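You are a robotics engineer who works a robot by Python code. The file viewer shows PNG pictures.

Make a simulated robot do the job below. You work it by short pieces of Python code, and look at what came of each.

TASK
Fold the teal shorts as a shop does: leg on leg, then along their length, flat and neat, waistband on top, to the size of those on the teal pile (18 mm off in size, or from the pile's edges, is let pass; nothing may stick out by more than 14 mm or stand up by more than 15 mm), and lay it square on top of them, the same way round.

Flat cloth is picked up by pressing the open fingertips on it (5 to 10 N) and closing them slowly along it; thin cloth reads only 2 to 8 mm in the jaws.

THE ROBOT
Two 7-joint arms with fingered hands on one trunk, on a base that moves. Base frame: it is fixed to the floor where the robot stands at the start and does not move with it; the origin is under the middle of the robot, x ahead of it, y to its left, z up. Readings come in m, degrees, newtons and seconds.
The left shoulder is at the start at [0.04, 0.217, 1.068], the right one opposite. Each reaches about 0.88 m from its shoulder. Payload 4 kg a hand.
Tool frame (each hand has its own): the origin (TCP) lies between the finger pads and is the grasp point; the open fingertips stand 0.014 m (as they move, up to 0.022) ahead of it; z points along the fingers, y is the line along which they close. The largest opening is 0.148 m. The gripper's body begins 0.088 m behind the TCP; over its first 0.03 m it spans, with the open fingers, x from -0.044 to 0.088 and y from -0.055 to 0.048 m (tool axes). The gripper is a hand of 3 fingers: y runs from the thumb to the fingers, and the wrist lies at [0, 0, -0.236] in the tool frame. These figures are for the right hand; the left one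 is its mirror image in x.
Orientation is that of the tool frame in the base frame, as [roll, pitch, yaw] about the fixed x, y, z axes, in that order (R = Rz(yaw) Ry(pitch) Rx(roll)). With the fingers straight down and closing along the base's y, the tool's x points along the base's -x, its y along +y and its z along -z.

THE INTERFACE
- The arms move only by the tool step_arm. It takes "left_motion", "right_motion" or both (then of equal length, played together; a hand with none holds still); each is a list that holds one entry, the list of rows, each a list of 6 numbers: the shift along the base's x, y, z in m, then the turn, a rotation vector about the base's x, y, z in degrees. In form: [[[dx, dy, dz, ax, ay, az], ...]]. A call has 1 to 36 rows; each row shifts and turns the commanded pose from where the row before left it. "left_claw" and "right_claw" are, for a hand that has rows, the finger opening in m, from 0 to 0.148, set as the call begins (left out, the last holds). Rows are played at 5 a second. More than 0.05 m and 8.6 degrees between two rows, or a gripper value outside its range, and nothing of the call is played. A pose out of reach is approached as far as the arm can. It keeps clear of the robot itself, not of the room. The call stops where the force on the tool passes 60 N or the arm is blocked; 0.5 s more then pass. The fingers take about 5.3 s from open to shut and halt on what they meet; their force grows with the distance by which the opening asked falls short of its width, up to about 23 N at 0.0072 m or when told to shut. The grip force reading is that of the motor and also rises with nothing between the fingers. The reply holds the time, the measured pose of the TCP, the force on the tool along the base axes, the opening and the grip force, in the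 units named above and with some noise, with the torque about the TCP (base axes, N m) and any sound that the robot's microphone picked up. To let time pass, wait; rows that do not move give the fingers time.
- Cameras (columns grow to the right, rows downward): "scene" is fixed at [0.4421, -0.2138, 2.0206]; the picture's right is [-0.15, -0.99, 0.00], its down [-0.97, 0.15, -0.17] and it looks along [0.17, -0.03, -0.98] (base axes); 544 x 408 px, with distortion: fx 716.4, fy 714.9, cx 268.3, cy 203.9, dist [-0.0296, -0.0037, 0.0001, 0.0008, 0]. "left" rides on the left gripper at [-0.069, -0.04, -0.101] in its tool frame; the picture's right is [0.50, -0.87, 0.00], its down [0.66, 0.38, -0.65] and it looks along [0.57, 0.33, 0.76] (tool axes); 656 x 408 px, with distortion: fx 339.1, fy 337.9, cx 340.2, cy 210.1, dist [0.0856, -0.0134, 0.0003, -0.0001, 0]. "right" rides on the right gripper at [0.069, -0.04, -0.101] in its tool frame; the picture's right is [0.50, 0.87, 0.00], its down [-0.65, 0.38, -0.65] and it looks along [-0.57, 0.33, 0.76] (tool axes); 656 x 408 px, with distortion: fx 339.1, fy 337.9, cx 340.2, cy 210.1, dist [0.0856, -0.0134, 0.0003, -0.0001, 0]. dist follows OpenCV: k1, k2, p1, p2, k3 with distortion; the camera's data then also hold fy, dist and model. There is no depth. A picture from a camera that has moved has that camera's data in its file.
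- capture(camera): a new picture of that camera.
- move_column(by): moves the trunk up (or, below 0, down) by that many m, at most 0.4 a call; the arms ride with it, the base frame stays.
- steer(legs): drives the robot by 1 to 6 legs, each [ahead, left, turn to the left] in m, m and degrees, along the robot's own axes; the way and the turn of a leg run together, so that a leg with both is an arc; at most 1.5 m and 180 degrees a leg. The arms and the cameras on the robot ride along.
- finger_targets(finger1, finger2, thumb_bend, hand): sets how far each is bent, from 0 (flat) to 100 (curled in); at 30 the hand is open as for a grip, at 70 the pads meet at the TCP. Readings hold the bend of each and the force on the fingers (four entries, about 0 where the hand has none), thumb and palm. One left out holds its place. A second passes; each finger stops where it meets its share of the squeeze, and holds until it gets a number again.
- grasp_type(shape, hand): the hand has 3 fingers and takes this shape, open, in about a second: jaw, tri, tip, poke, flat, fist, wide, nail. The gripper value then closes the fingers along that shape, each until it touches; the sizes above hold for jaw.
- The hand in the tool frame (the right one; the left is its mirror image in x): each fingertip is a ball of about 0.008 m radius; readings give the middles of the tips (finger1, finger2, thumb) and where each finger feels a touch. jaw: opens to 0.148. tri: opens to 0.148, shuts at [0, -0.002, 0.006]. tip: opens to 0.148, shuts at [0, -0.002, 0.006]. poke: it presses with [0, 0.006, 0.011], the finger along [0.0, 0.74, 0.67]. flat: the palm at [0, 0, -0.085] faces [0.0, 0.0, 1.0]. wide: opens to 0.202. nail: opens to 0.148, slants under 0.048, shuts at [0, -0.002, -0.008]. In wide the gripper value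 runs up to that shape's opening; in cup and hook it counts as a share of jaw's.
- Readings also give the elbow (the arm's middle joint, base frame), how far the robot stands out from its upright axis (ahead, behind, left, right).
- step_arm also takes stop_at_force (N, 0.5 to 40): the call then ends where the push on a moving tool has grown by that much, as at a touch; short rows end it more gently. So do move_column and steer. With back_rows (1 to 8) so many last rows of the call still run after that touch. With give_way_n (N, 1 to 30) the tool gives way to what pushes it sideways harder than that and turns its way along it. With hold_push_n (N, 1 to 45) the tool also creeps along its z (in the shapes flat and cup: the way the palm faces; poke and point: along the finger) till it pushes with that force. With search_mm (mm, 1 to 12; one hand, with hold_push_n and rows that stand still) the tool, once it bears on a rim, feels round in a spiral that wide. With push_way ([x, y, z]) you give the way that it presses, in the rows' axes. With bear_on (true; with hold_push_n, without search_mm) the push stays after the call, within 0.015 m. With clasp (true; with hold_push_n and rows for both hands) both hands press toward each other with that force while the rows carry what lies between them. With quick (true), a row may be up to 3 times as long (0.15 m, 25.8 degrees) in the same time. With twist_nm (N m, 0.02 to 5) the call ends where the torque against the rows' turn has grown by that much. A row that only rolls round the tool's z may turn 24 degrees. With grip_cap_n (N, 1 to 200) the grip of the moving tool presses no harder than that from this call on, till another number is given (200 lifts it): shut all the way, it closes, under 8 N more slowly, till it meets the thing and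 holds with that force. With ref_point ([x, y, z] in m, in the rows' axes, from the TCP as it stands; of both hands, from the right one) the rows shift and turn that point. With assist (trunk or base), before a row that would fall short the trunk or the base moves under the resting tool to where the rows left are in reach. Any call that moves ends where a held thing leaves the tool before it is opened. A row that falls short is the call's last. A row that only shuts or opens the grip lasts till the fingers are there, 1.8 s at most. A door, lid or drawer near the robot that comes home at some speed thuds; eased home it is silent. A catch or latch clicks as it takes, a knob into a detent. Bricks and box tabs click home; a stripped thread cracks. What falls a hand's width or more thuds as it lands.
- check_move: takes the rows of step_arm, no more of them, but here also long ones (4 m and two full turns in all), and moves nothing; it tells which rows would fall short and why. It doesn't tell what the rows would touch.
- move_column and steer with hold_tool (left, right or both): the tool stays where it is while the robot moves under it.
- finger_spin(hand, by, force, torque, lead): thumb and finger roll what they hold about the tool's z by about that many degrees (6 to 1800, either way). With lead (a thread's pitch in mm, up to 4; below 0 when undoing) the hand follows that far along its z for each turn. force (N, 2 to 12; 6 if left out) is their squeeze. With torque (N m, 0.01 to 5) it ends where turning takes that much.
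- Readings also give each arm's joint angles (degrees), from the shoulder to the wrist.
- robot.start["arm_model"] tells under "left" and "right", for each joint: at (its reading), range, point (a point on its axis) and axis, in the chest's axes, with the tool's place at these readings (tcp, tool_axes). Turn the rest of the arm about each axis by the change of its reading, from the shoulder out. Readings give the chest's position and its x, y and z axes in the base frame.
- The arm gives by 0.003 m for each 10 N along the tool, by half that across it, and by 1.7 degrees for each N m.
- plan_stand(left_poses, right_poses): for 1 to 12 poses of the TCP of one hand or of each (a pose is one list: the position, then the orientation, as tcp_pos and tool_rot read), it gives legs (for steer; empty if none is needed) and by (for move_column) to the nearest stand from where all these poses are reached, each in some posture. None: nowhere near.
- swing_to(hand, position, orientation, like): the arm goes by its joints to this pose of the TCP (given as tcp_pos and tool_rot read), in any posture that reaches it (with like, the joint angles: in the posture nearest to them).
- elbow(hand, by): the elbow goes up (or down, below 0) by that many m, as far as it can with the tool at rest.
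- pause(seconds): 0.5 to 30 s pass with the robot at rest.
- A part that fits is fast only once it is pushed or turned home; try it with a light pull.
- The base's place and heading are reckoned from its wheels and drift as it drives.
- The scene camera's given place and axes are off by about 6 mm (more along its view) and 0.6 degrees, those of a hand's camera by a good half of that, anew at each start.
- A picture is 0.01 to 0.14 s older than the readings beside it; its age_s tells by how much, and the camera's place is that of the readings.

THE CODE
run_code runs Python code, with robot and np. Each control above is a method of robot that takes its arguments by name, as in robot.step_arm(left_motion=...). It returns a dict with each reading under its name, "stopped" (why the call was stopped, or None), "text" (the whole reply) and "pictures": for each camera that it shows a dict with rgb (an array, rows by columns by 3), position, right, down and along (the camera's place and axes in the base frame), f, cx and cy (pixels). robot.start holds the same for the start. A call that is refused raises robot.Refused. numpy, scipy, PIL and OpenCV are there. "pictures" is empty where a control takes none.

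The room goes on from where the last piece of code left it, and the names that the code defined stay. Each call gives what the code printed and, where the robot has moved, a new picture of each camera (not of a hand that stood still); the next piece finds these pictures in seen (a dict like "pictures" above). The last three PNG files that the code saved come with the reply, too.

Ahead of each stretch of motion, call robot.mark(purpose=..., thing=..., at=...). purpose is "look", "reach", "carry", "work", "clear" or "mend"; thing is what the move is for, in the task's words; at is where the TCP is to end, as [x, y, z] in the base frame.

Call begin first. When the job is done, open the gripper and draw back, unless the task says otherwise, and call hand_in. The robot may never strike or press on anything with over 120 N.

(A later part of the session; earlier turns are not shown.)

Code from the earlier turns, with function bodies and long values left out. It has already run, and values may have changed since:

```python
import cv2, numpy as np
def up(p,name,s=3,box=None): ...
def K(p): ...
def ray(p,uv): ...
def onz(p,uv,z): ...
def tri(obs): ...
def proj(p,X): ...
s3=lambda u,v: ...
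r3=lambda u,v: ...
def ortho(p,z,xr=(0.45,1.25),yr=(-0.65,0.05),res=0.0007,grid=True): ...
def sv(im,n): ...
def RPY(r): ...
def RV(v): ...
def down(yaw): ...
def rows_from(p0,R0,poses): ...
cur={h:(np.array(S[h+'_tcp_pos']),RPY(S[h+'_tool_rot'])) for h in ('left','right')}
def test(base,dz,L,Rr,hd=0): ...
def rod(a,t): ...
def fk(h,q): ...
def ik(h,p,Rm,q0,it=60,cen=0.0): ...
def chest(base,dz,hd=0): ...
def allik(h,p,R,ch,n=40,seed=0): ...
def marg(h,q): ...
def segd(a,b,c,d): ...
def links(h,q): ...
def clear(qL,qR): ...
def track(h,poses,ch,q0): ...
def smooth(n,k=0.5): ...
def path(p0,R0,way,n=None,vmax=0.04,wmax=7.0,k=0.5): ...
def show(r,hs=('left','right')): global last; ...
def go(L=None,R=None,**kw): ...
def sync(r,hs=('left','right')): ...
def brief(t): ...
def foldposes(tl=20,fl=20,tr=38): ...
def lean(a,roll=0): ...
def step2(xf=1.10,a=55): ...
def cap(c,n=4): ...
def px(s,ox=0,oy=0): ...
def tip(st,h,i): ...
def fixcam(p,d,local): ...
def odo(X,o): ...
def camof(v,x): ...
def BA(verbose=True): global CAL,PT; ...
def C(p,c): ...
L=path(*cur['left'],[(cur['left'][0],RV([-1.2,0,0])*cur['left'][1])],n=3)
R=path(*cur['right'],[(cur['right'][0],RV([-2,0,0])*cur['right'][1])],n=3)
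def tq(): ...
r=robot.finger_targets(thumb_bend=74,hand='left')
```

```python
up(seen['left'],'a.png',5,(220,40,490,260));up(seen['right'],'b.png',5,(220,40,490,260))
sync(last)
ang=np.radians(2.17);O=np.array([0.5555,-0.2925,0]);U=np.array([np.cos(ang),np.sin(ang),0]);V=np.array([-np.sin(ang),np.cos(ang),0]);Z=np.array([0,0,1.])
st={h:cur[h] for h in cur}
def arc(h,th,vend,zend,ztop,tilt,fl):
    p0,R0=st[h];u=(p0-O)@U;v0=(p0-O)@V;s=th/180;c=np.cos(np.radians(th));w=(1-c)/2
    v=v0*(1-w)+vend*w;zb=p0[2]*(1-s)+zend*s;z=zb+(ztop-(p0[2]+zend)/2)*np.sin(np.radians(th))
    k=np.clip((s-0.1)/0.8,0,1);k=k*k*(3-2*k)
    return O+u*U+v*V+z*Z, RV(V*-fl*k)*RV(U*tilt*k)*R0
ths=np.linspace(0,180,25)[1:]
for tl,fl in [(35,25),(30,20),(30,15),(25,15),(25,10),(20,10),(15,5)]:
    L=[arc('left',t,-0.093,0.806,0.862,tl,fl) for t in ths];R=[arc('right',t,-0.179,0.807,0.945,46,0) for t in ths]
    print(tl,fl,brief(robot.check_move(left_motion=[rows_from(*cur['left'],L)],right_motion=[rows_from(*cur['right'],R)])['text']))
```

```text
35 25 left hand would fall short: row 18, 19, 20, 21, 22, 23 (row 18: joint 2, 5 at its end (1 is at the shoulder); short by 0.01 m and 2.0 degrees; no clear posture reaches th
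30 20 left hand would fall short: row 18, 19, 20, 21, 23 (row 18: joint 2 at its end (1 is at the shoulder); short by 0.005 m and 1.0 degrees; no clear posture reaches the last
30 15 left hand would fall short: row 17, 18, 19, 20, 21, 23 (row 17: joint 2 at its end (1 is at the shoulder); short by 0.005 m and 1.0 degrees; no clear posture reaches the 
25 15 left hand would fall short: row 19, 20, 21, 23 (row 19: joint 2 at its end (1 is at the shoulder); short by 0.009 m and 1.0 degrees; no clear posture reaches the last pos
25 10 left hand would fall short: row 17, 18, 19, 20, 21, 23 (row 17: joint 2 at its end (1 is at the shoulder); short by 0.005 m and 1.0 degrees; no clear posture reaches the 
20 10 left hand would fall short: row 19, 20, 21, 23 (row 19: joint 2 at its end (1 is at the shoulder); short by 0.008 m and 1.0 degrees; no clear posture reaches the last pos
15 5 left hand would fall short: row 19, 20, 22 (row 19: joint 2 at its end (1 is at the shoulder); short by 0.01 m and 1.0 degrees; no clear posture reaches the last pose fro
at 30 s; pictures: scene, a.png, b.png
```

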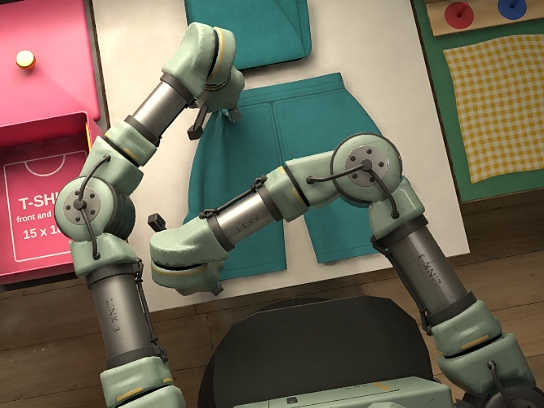

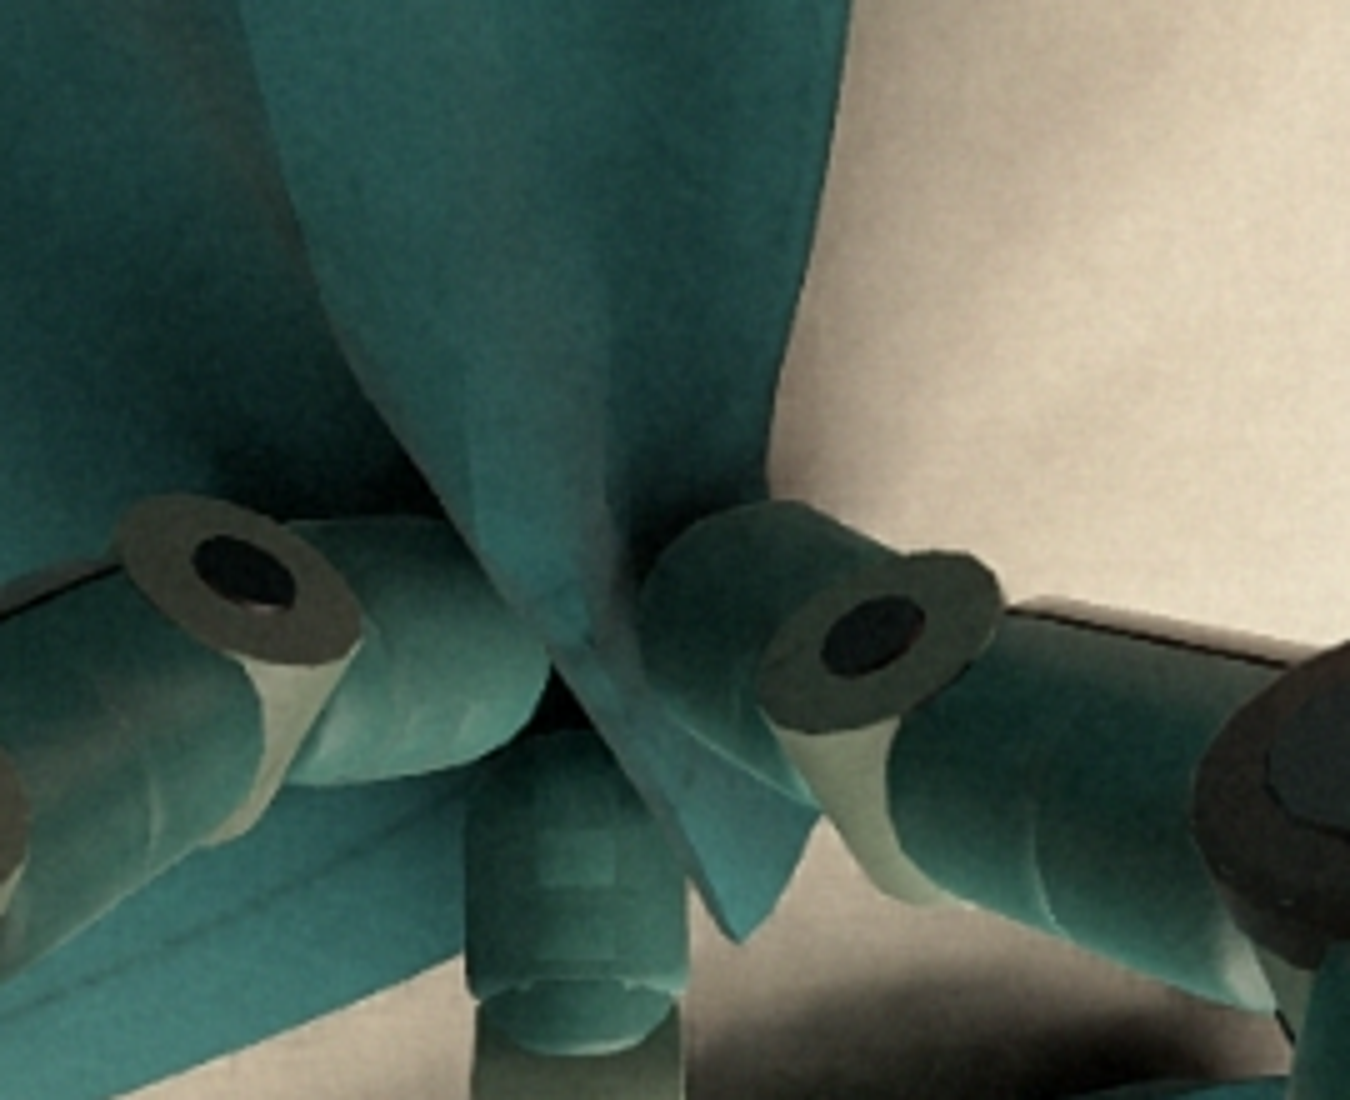

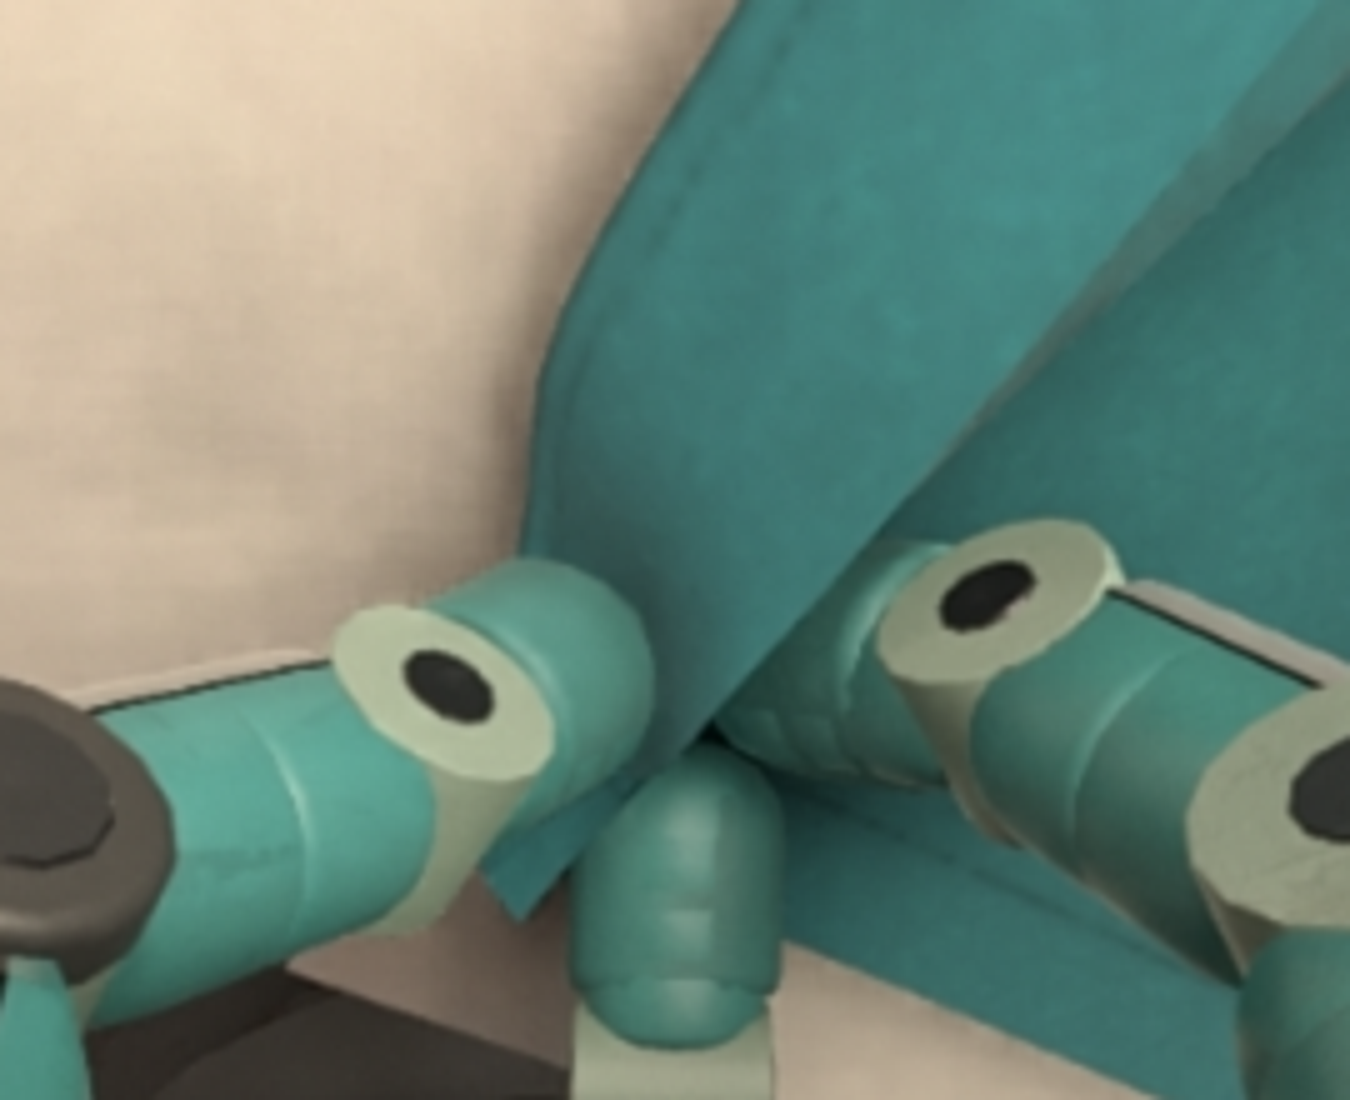

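```python
for tl,fl in [(30,35),(25,30),(20,30),(20,25),(15,25),(15,20),(10,20),(10,15),(5,10)]:
    L=[arc('left',t,-0.093,0.806,0.862,tl,fl) for t in ths];R=[arc('right',t,-0.179,0.807,0.945,46,0) for t in ths]
    L.append((L[-1][0]-0.015*V+0.02*Z,L[-1][1]));R.append((R[-1][0]-0.02*V+0.02*Z,R[-1][1]))
    print(tl,fl,brief(robot.check_move(left_motion=[rows_from(*cur['left'],L)],right_motion=[rows_from(*cur['right'],R)])['text']))
```

```text
30 35 left hand would fall short: row 21, 22, 24, 25 (row 21: joint 2, 5 at its end (1 is at the shoulder); short by 0.007 m and 1.0 degrees; no clear posture reaches the last 
25 30 left hand would fall short: row 25 (row 25: joint 2, 5 at its end (1 is at the shoulder); short by 0.021 m and 0.0 degrees; no clear posture reaches the last pose from he
20 30 every row is in reach
20 25 every row is in reach
15 25 every row is in reach
15 20 every row is in reach
10 20 every row is in reach
10 15 every row is in reach
5 10 every row is in reach
at 30 s; pictures: scene
```

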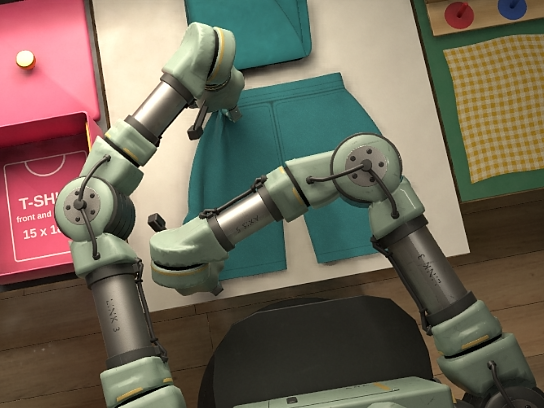

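```python
def arcL(t):
    p,R=arc('left',t,-0.093,0.806,0.862,16,20);return p-U*0.002*t/180,R
arcR=lambda t:arc('right',t,-0.179,0.807,0.945,46,0)
ts=[2,6,12,19,27,35,43,51,58,64]
robot.mark(purpose='work',thing='teal shorts, fold leg on leg',at=list(map(float,arcR(180)[0])))
r=go([arcL(t) for t in ts],[arcR(t) for t in ts])
```

```text
t 33.7 stopped None base [0.2554, -0.2845, 0.3] chest [0.2579, -0.2858, 1.066]
left [0.8599, -0.2451, 0.8501] [-177.6, -4.7, 1.8] F [-1.7, 0.5, 0.0] w 0.0078 gf 0.1 bend [66.0, 67.0, 69.0] ff [0.0, 0.0, 0.0, 0.0, 0.1, 0.0]
   tips [[-0.0103, 0.0096, 0.0075], [0.0096, 0.0098, 0.0065], [0.0006, -0.0104, 0.0068]] q [88.5, 8.5, -82.3, 65.4, -139.6, 117.5, 108.0] elb [0.657, -0.043, 1.061]
right [0.5751, -0.2187, 0.9253] [-171.2, 0.0, 1.7] F [1.5, -0.2, -0.4] w 0.0044 gf 0.1 bend [66.0, 68.0, 70.0] ff [0.0, 0.0, 0.0, 0.1, 0.0, 0.1]
   tips [[0.0113, 0.0083, 0.0072], [-0.0089, 0.0087, 0.0065], [0.0001, -0.0071, 0.0056]] q [99.9, 7.8, -81.0, 119.7, -112.4, 103.7, -10.8] elb [0.654, -0.521, 1.134]
at 34 s; pictures: scene, right, left
```

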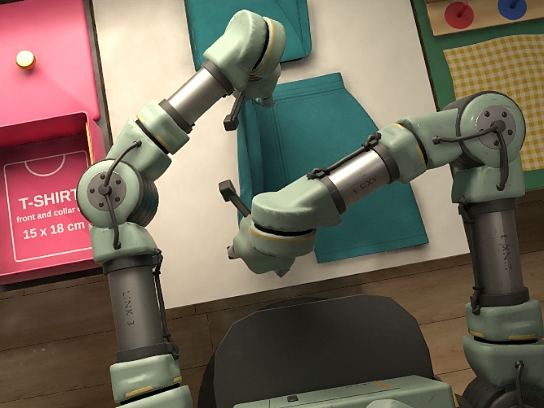

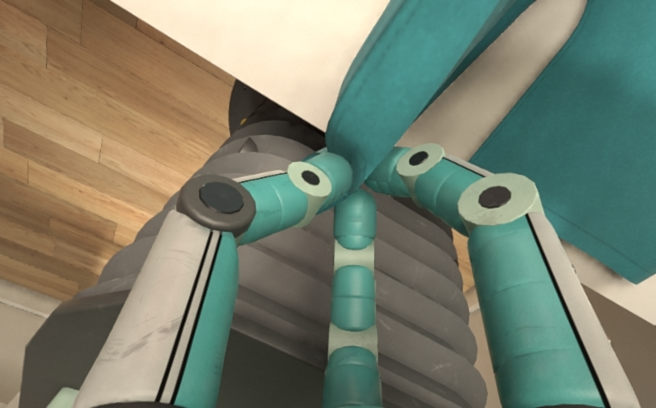

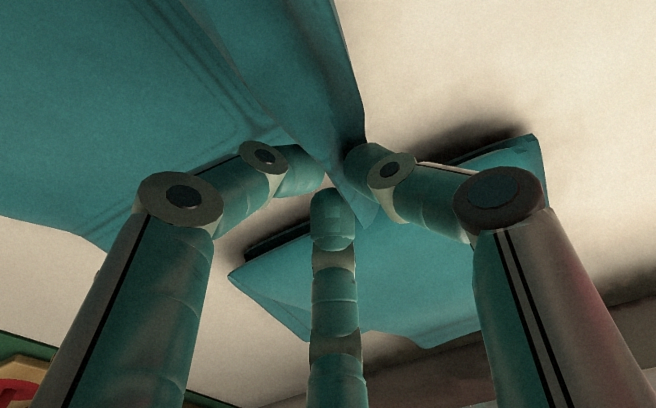

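```python
ts=[69,76,84,92,100,108,116,124,132,140,147,154,160,165,168]
r=go([arcL(t) for t in ts],[arcR(t) for t in ts])
sv(ortho(C(seen['scene'],'scene'),0.785,xr=(0.5,1.0),yr=(-0.6,-0.1),res=0.0005),'o1.png')
```

```text
t 37.2 stopped None base [0.2554, -0.2845, 0.3] chest [0.257, -0.2887, 1.0659]
left [0.8642, -0.3739, 0.8126] [-164.9, -19.5, 1.8] F [-2.8, -0.2, -0.5] w 0.0078 gf 0.1 bend [66.0, 67.0, 69.0] ff [0.0, 0.0, 0.0, 0.1, 0.1, 0.0]
   tips [[-0.0101, 0.0107, 0.0067], [0.0096, 0.0098, 0.0065], [0.0006, -0.0104, 0.0068]] q [89.9, -17.2, -99.8, 46.1, -141.7, 107.8, 124.3] elb [0.632, -0.204, 1.061]
right [0.5844, -0.469, 0.8321] [-136.3, 0.4, 2.0] F [2.6, 2.2, 2.0] w 0.0041 gf 0.1 bend [66.0, 68.0, 70.0] ff [0.0, 0.1, 0.0, 0.0, 0.1, 0.0]
   tips [[0.0113, 0.0083, 0.0072], [-0.0089, 0.0087, 0.0065], [0.0001, -0.0071, 0.0056]] q [57.7, 74.0, -65.9, 132.2, -90.3, 65.9, -62.0] elb [0.41, -0.845, 1.009]
at 37 s; pictures: scene, right, left, o1.png
```

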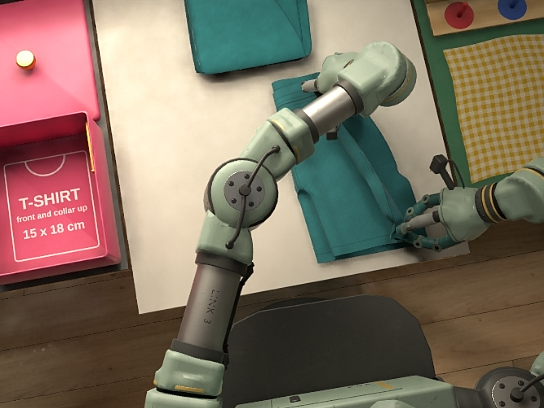

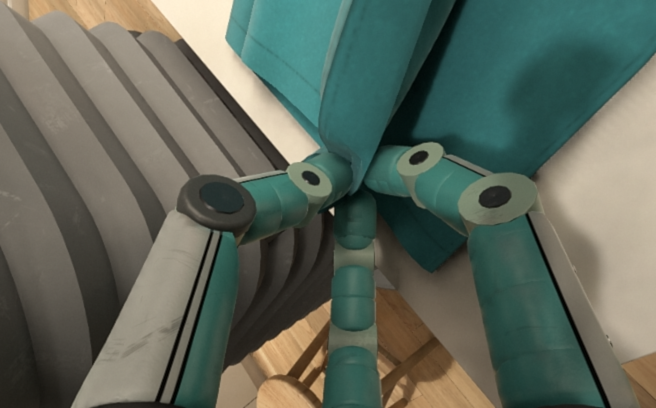

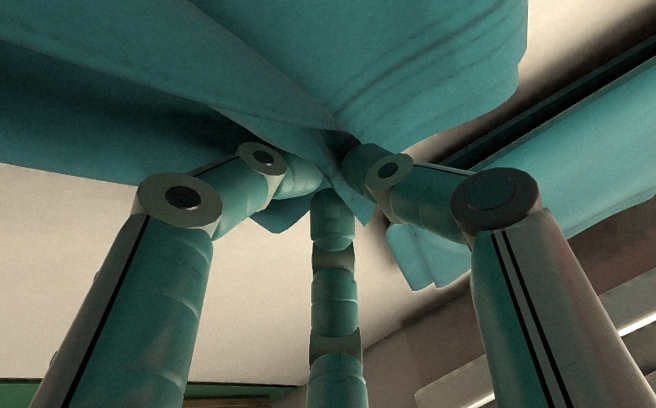

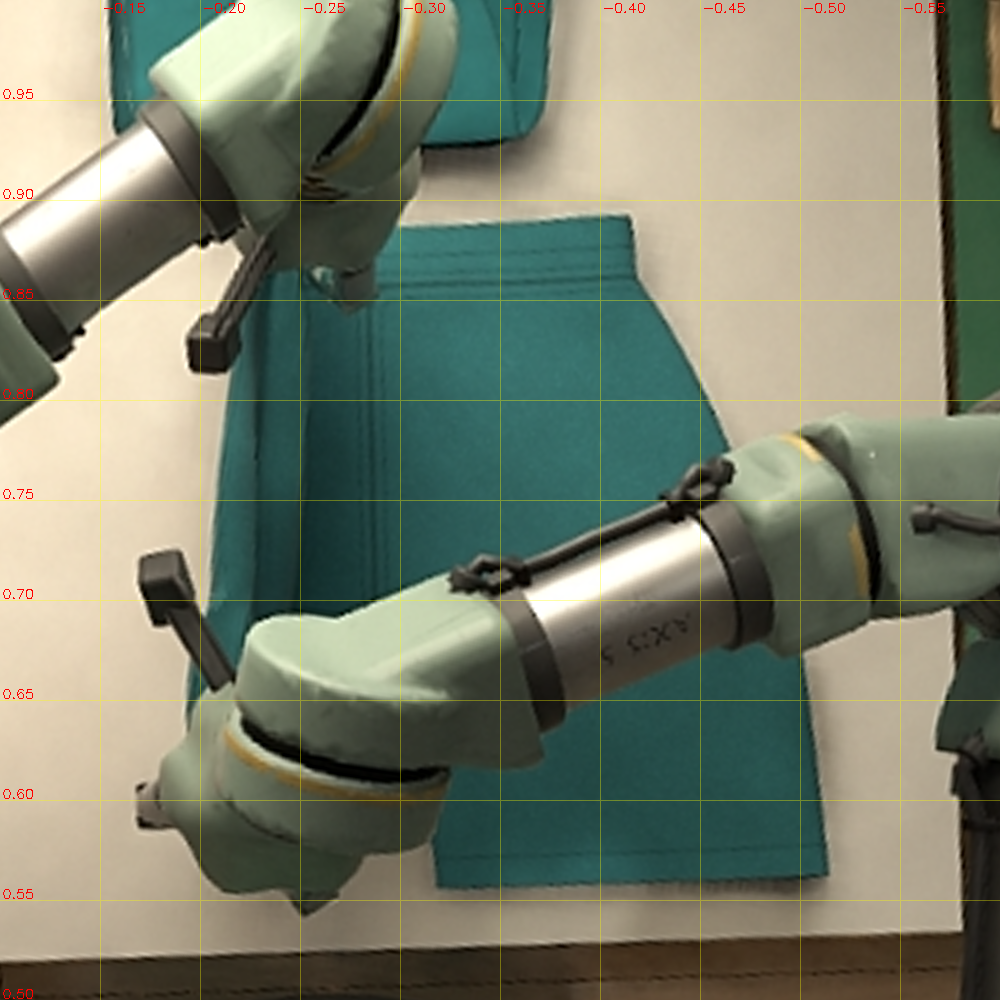

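```python
sc=cap('scene');lD=cap('left');rD=cap('right')
sv(ortho(C(sc,'scene'),0.785,xr=(0.5,0.95),yr=(-0.6,-0.2),res=0.0004),'o1.png')
up(lD,'a.png',2.4);up(rD,'b.png',2.4)
```

```text
at 37 s; pictures: o1.png, a.png, b.png
```

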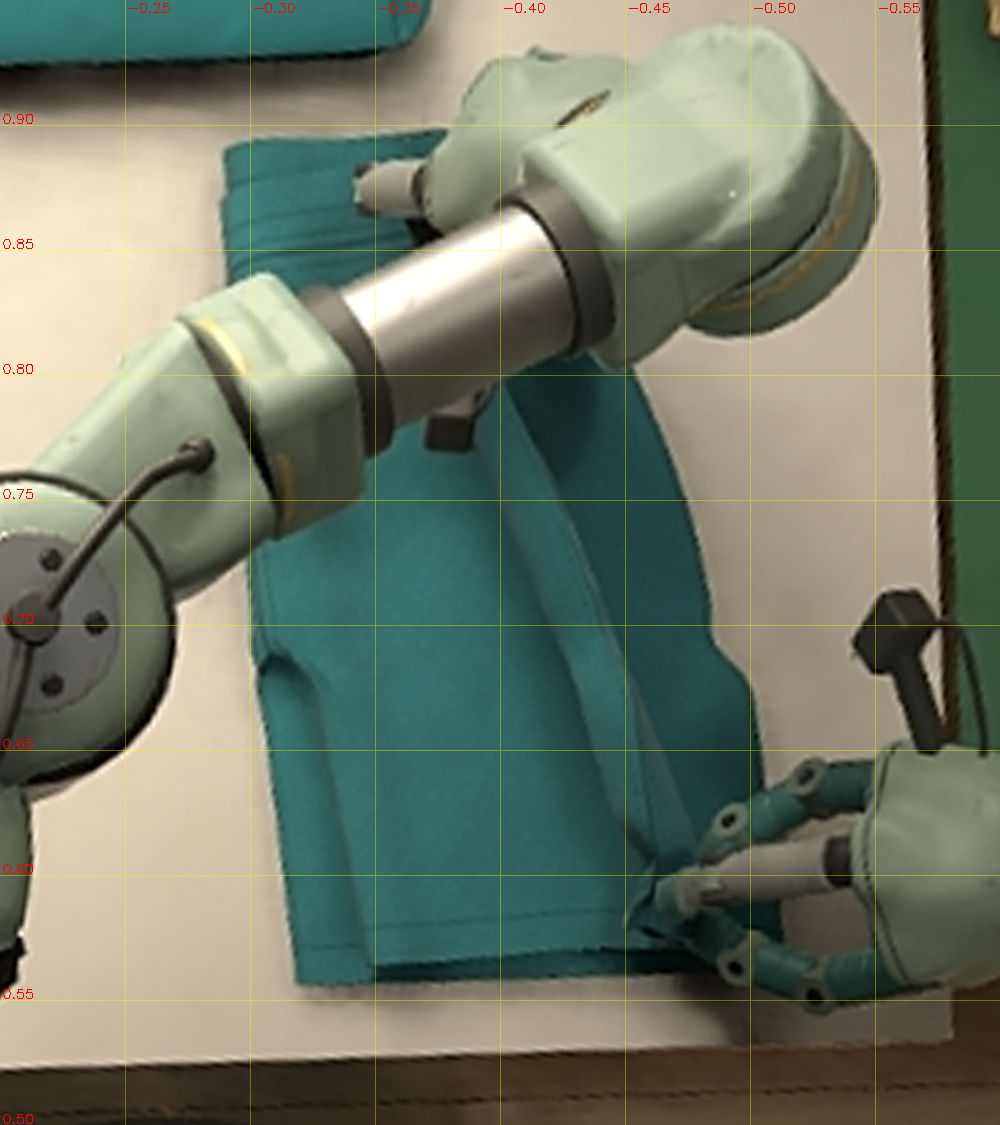

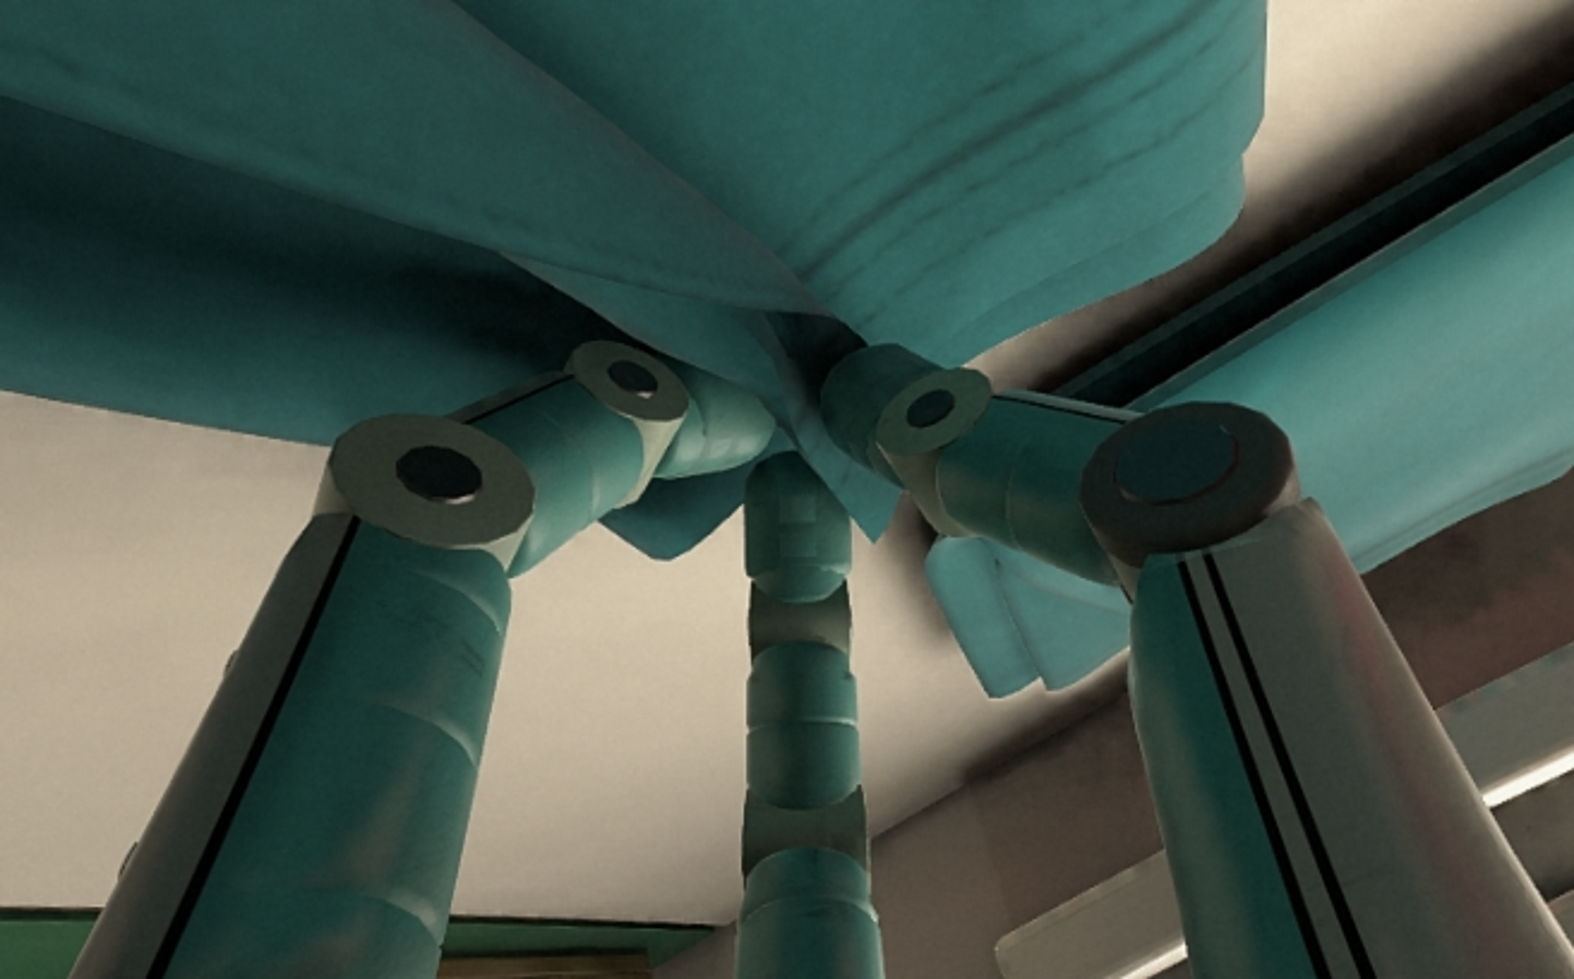

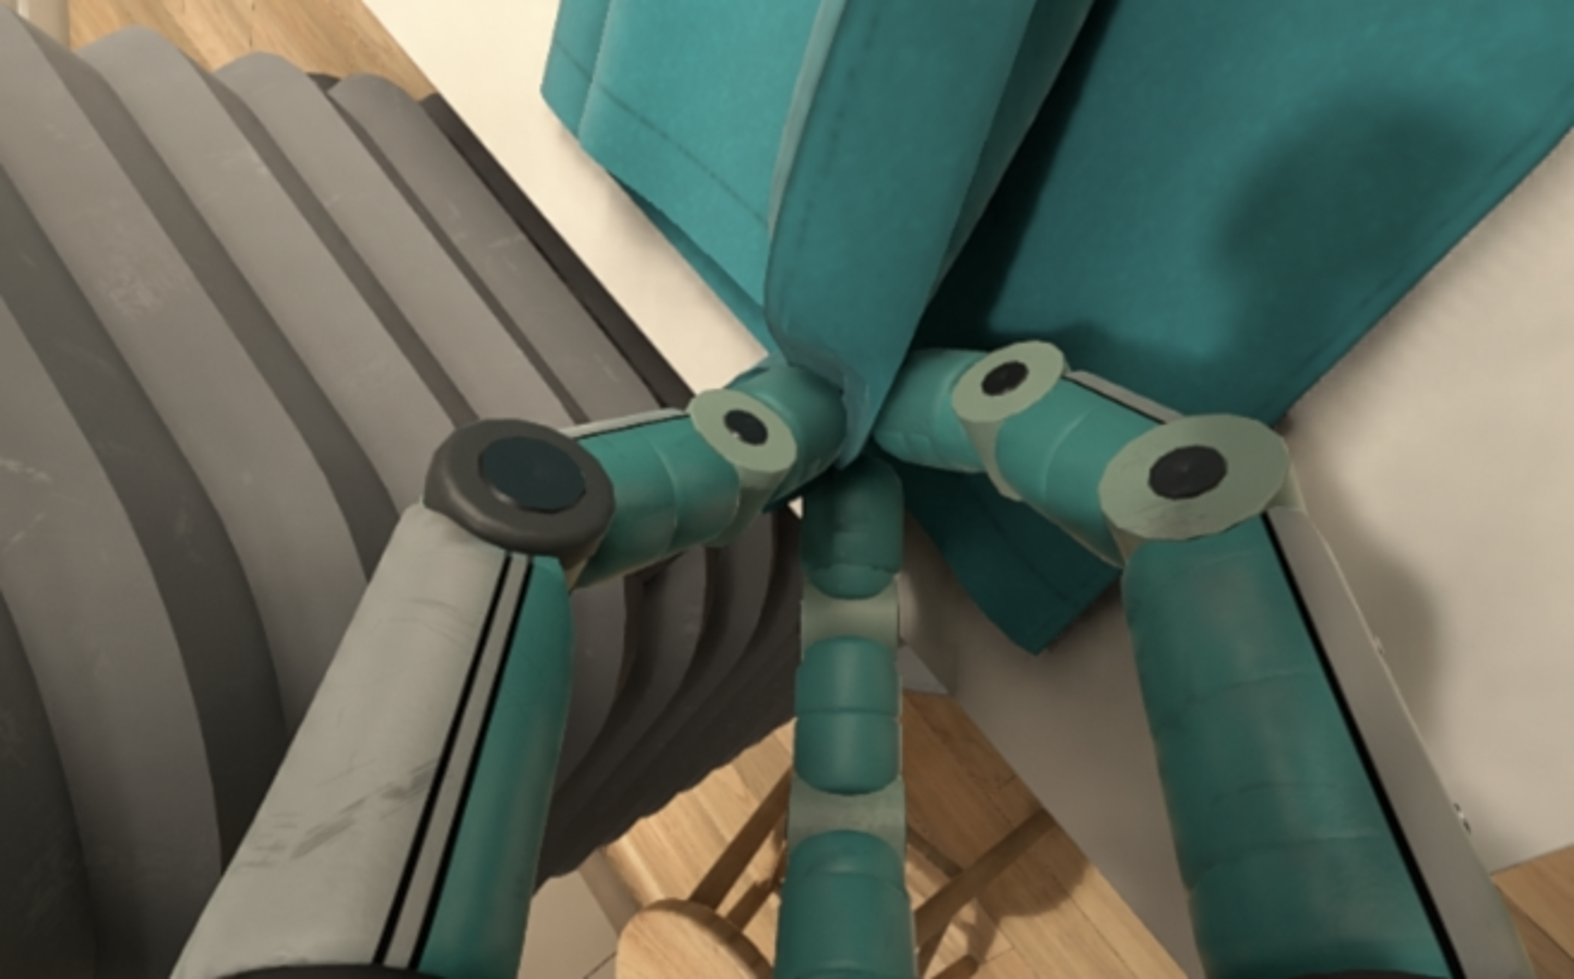

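```python
uL=(cur['left'][0]-O)@U;uR=(cur['right'][0]-O)@U;RL=cur['left'][1];RR=arcR(180)[1]
print(uL,uR)
PL=lambda v,h:(O+uL*U+(v-0.001)*V+(0.7865+h+0.0055)*Z,RL)
PR=lambda v,h:(O+(uR-0.002)*U+(v-0.0035)*V+(0.786+h+0.005)*Z,RR)
hem=[(-0.168,0.049),(-0.152,0.064),(-0.132,0.083),(-0.110,0.104),(-0.088,0.124),(-0.066,0.143),(-0.046,0.158),(-0.028,0.168),(-0.014,0.171),(-0.010,0.169),(-0.014,0.165),(-0.024,0.156),(-0.036,0.144),(-0.050,0.130)]
wst=[(-0.091,0.021),(-0.089,0.024),(-0.084,0.028),(-0.077,0.036),(-0.067,0.046),(-0.055,0.060),(-0.041,0.073),(-0.027,0.083),(-0.014,0.086),(-0.010,0.084),(-0.014,0.081),(-0.024,0.073),(-0.036,0.061),(-0.049,0.048)]
L=[PL(*a) for a in wst];R=[PR(*a) for a in hem]
t=robot.check_move(left_motion=[rows_from(*cur['left'],L+[PL(-0.092,0.014)])],right_motion=[rows_from(*cur['right'],R+[PR(-0.177,0.014)])])['text'];print(brief(t))
if 'every row' in t:
    robot.mark(purpose='mend',thing='teal shorts, lay the top leg square on the other',at=list(map(float,PR(-0.177,0.014)[0])))
    r=go(L,R);sc=cap('scene');sv(ortho(C(sc,'scene'),0.785,xr=(0.5,0.95),yr=(-0.6,-0.2),res=0.0004),'o1.png')
```

```text
0.3051756410707759 0.022050818250256506
every row is in reach
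t 41.3 stopped None base [0.2554, -0.2845, 0.3] chest [0.2574, -0.2878, 1.0659]
left [0.8625, -0.3317, 0.8352] [-164.9, -19.5, 1.7] F [-2.9, -0.1, -1.0] w 0.0078 gf 0.0 bend [66.0, 67.0, 69.0] ff [0.0, 0.1, 0.1, 0.1, 0.1, 0.0]
   tips [[-0.0101, 0.0107, 0.0067], [0.0096, 0.0098, 0.0065], [0.0006, -0.0104, 0.0068]] q [93.4, -8.6, -99.8, 59.5, -141.0, 110.3, 127.1] elb [0.648, -0.151, 1.083]
right [0.5783, -0.3473, 0.9175] [-136.3, 0.5, 2.0] F [2.0, 1.9, 1.0] w 0.0044 gf 0.1 bend [66.0, 67.0, 70.0] ff [0.0, 0.0, 0.0, 0.1, 0.0, 0.1]
   tips [[0.0113, 0.0083, 0.0072], [-0.0089, 0.0087, 0.0065], [0.0007, -0.0055, 0.0052]] q [72.8, 51.7, -62.3, 140.2, -102.9, 75.0, -26.4] elb [0.536, -0.771, 1.007]
at 41 s; pictures: scene, right, left, o1.png
```

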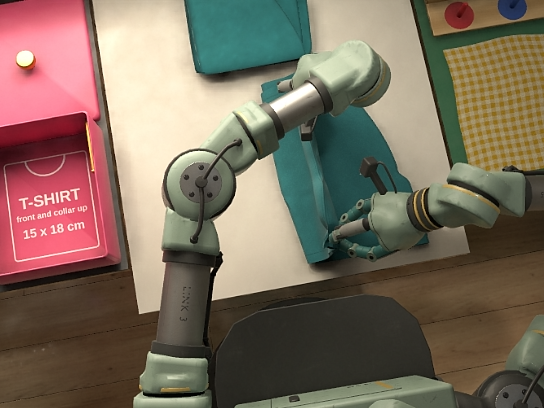

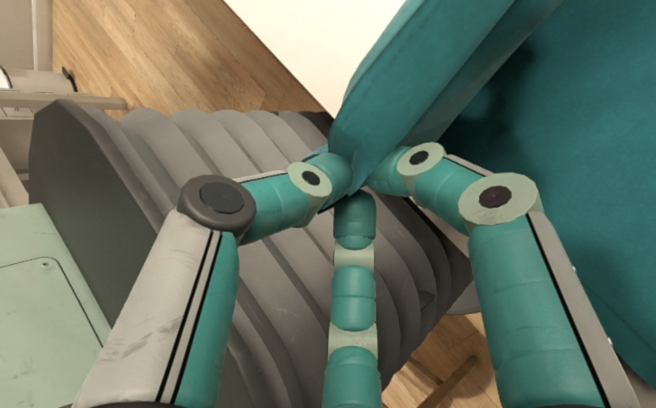

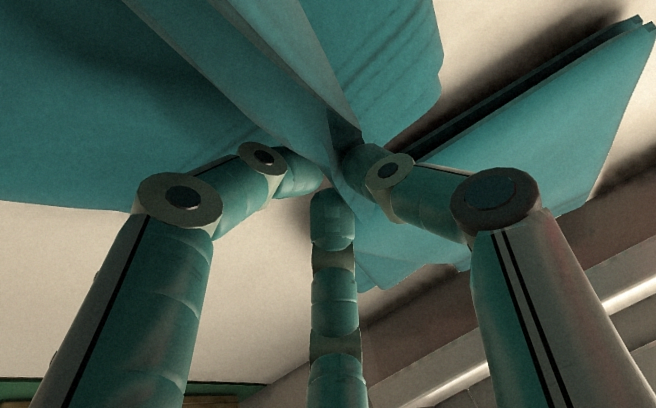

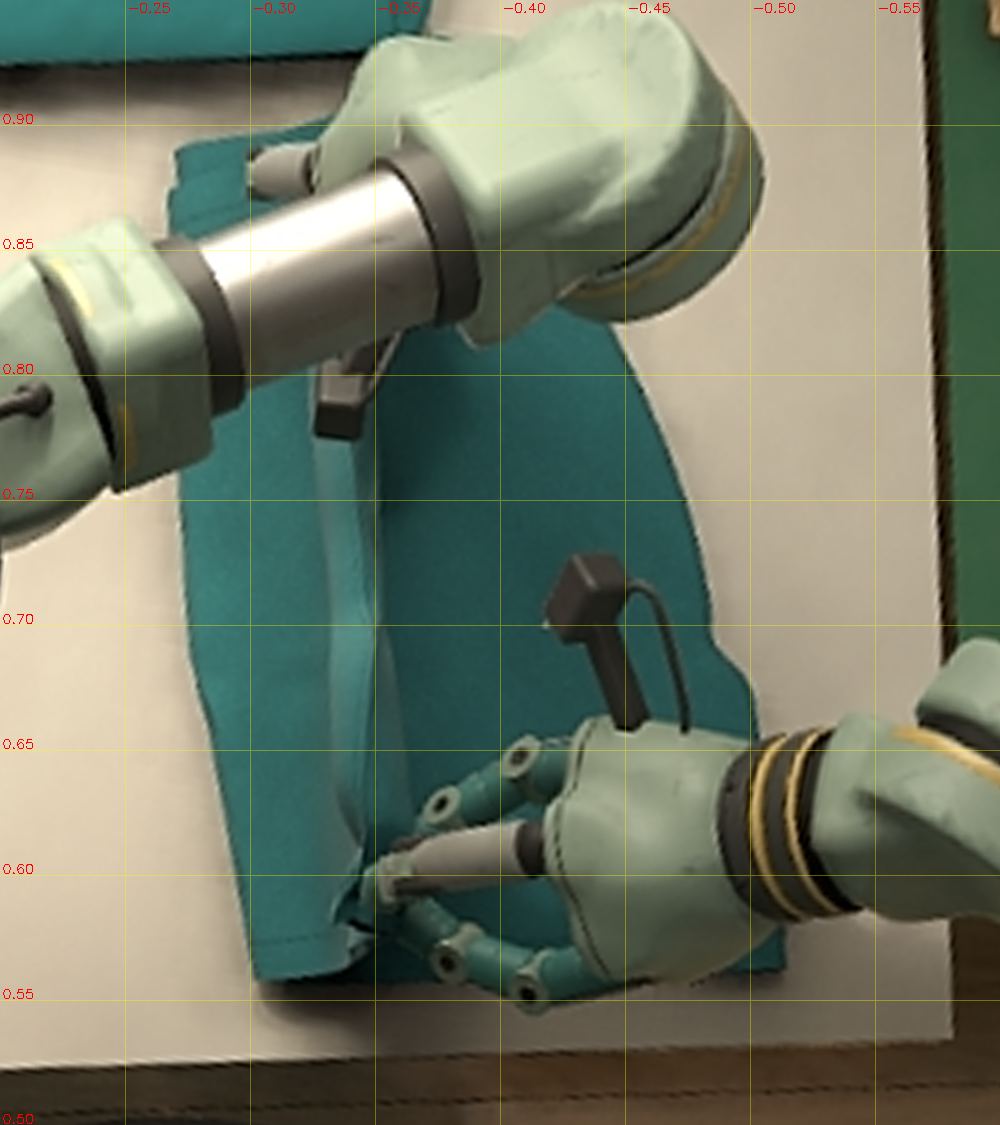

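```python
sc=cap('scene',12)
def enh(p,name,s,box,g=0.7):
    im=p['rgb'][box[1]:box[3],box[0]:box[2]].astype(float)/255
    im=cv2.resize(im,None,fx=s,fy=s,interpolation=cv2.INTER_CUBIC).clip(0,1)
    lo,hi=np.percentile(im[...,1],[1,70]);im=((im-lo*0.8)/(hi*1.3-lo*0.8)).clip(0,1)**g
    sv((im*255).astype(np.uint8),name)
enh(sc,'a.png',12,(262,170,362,280))
enh(cap('right'),'b.png',4,(250,0,560,230))
```

```text
at 41 s; pictures: a.png, b.png
```

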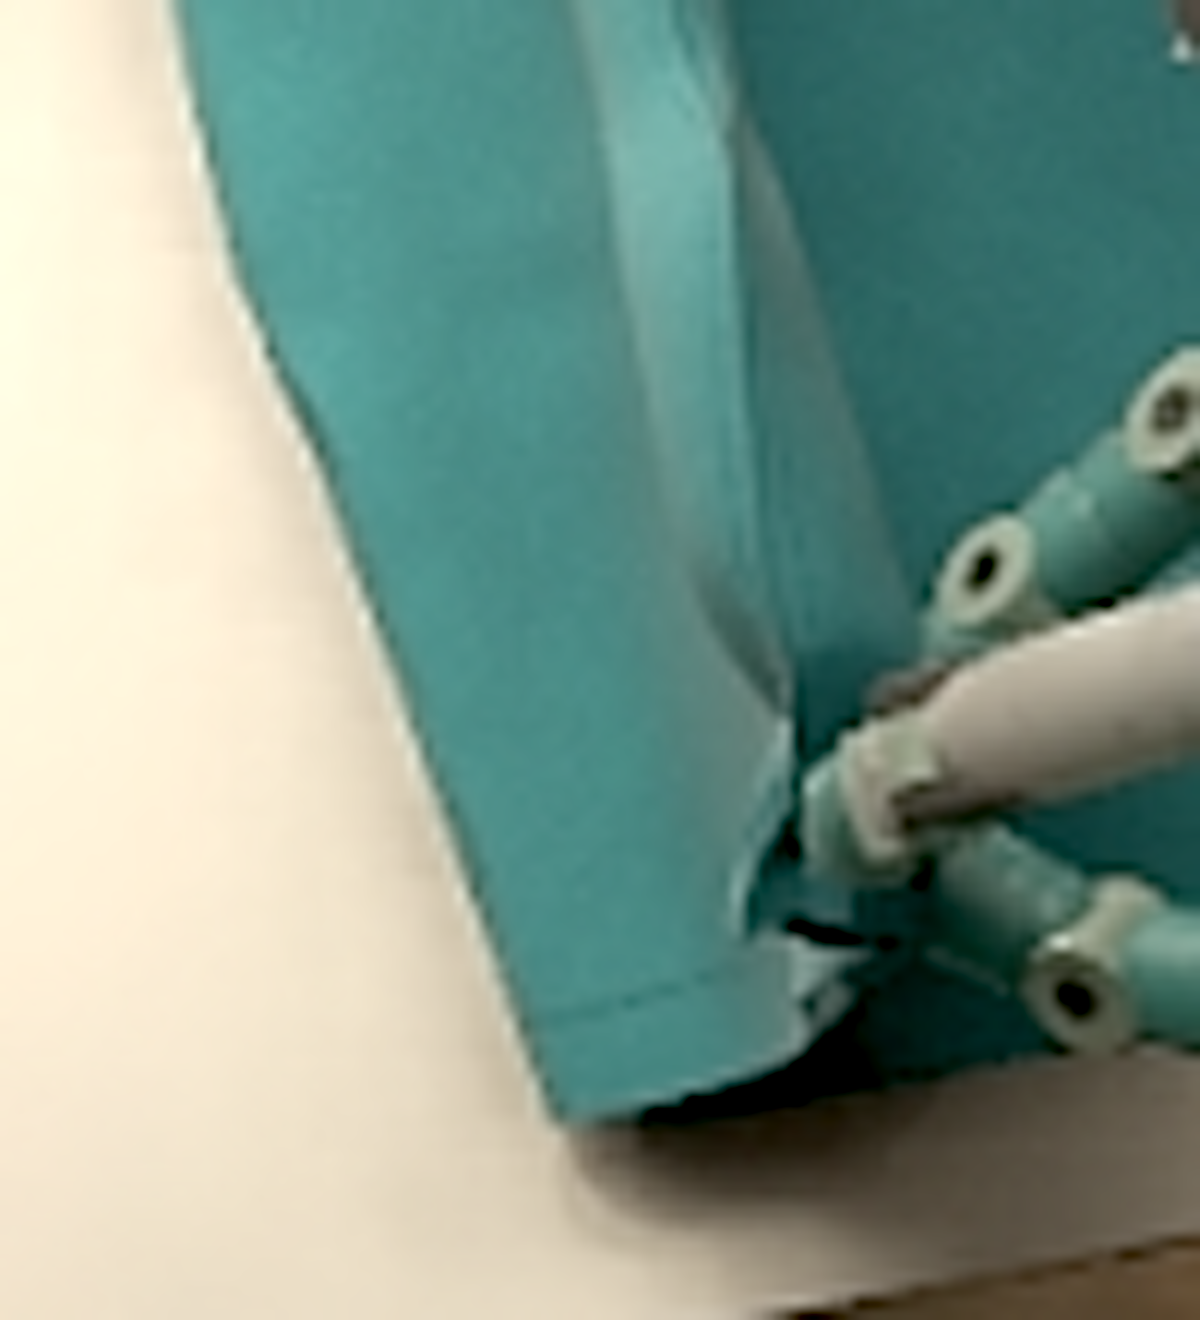

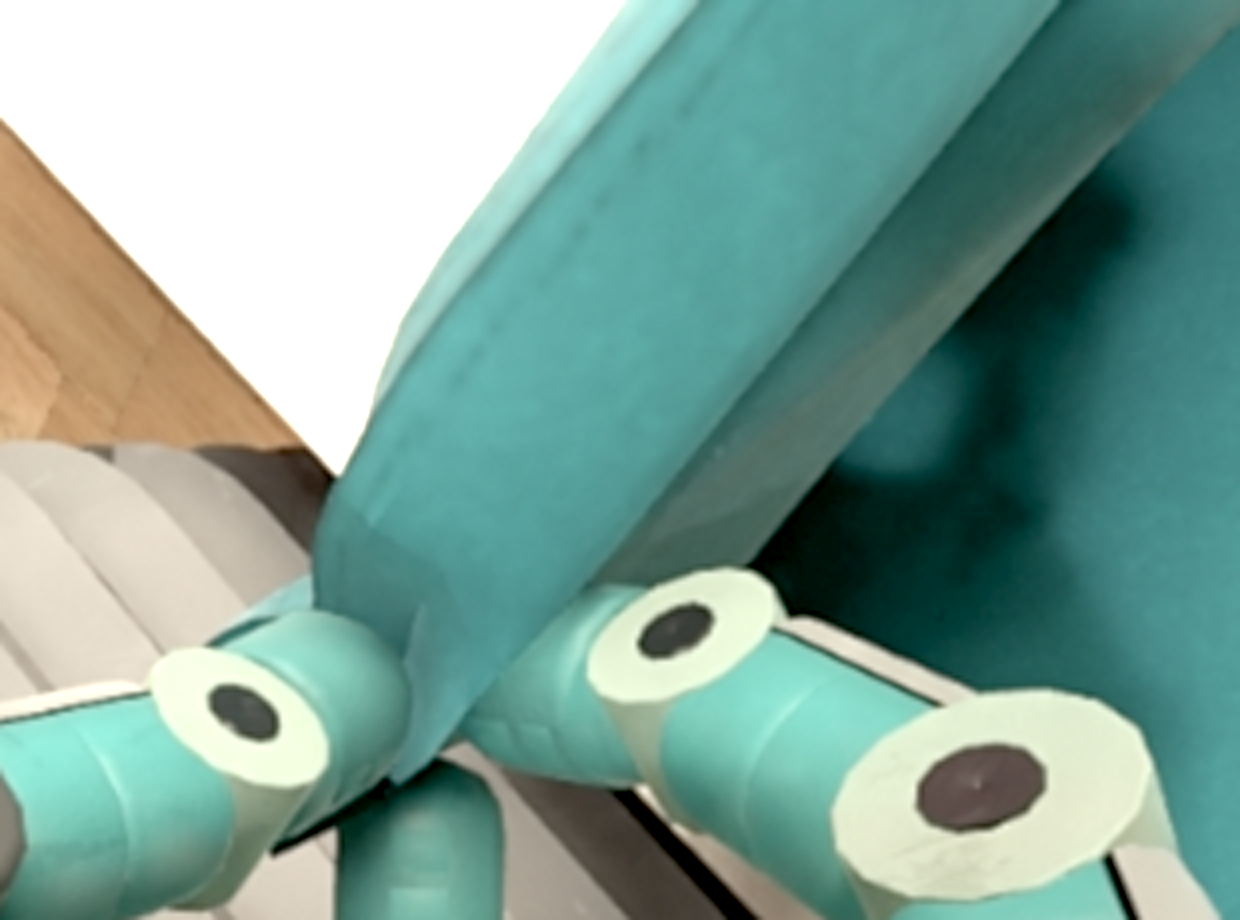

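```python
hem=[(-0.060,0.128),(-0.075,0.118),(-0.091,0.103),(-0.107,0.087),(-0.122,0.072),(-0.134,0.059)]
wst=[(-0.055,0.047),(-0.064,0.041),(-0.073,0.033),(-0.079,0.026),(-0.083,0.021),(-0.085,0.019)]
r=go([PL(*a) for a in wst],[PR(*a) for a in hem]);sc=cap('scene');sv(ortho(C(sc,'scene'),0.785,xr=(0.5,0.95),yr=(-0.6,-0.2),res=0.0004),'o1.png')
```

```text
t 43.6 stopped None base [0.2554, -0.2845, 0.3] chest [0.2569, -0.2885, 1.0659]
left [0.8637, -0.368, 0.8064] [-164.9, -19.6, 1.7] F [-2.0, 0.9, -1.2] w 0.0078 gf 0.0 bend [66.0, 67.0, 69.0] ff [0.0, 0.0, 0.1, 0.1, 0.1, 0.1]
   tips [[-0.0101, 0.0107, 0.0067], [0.0096, 0.0098, 0.0065], [0.0006, -0.0104, 0.0068]] q [89.6, -16.1, -100.4, 48.0, -141.4, 107.1, 125.6] elb [0.635, -0.197, 1.059]
right [0.5812, -0.4304, 0.8471] [-136.1, 0.5, 2.0] F [1.5, 1.8, 1.8] w 0.0041 gf 0.1 bend [66.0, 67.0, 70.0] ff [0.0, 0.1, 0.0, 0.0, 0.0, 0.0]
   tips [[0.0113, 0.0083, 0.0072], [-0.0089, 0.0087, 0.0065], [0.0007, -0.0055, 0.0052]] q [59.4, 68.1, -63.9, 136.1, -96.2, 67.5, -50.4] elb [0.441, -0.83, 0.996]
at 44 s; pictures: scene, right, left, o1.png
```

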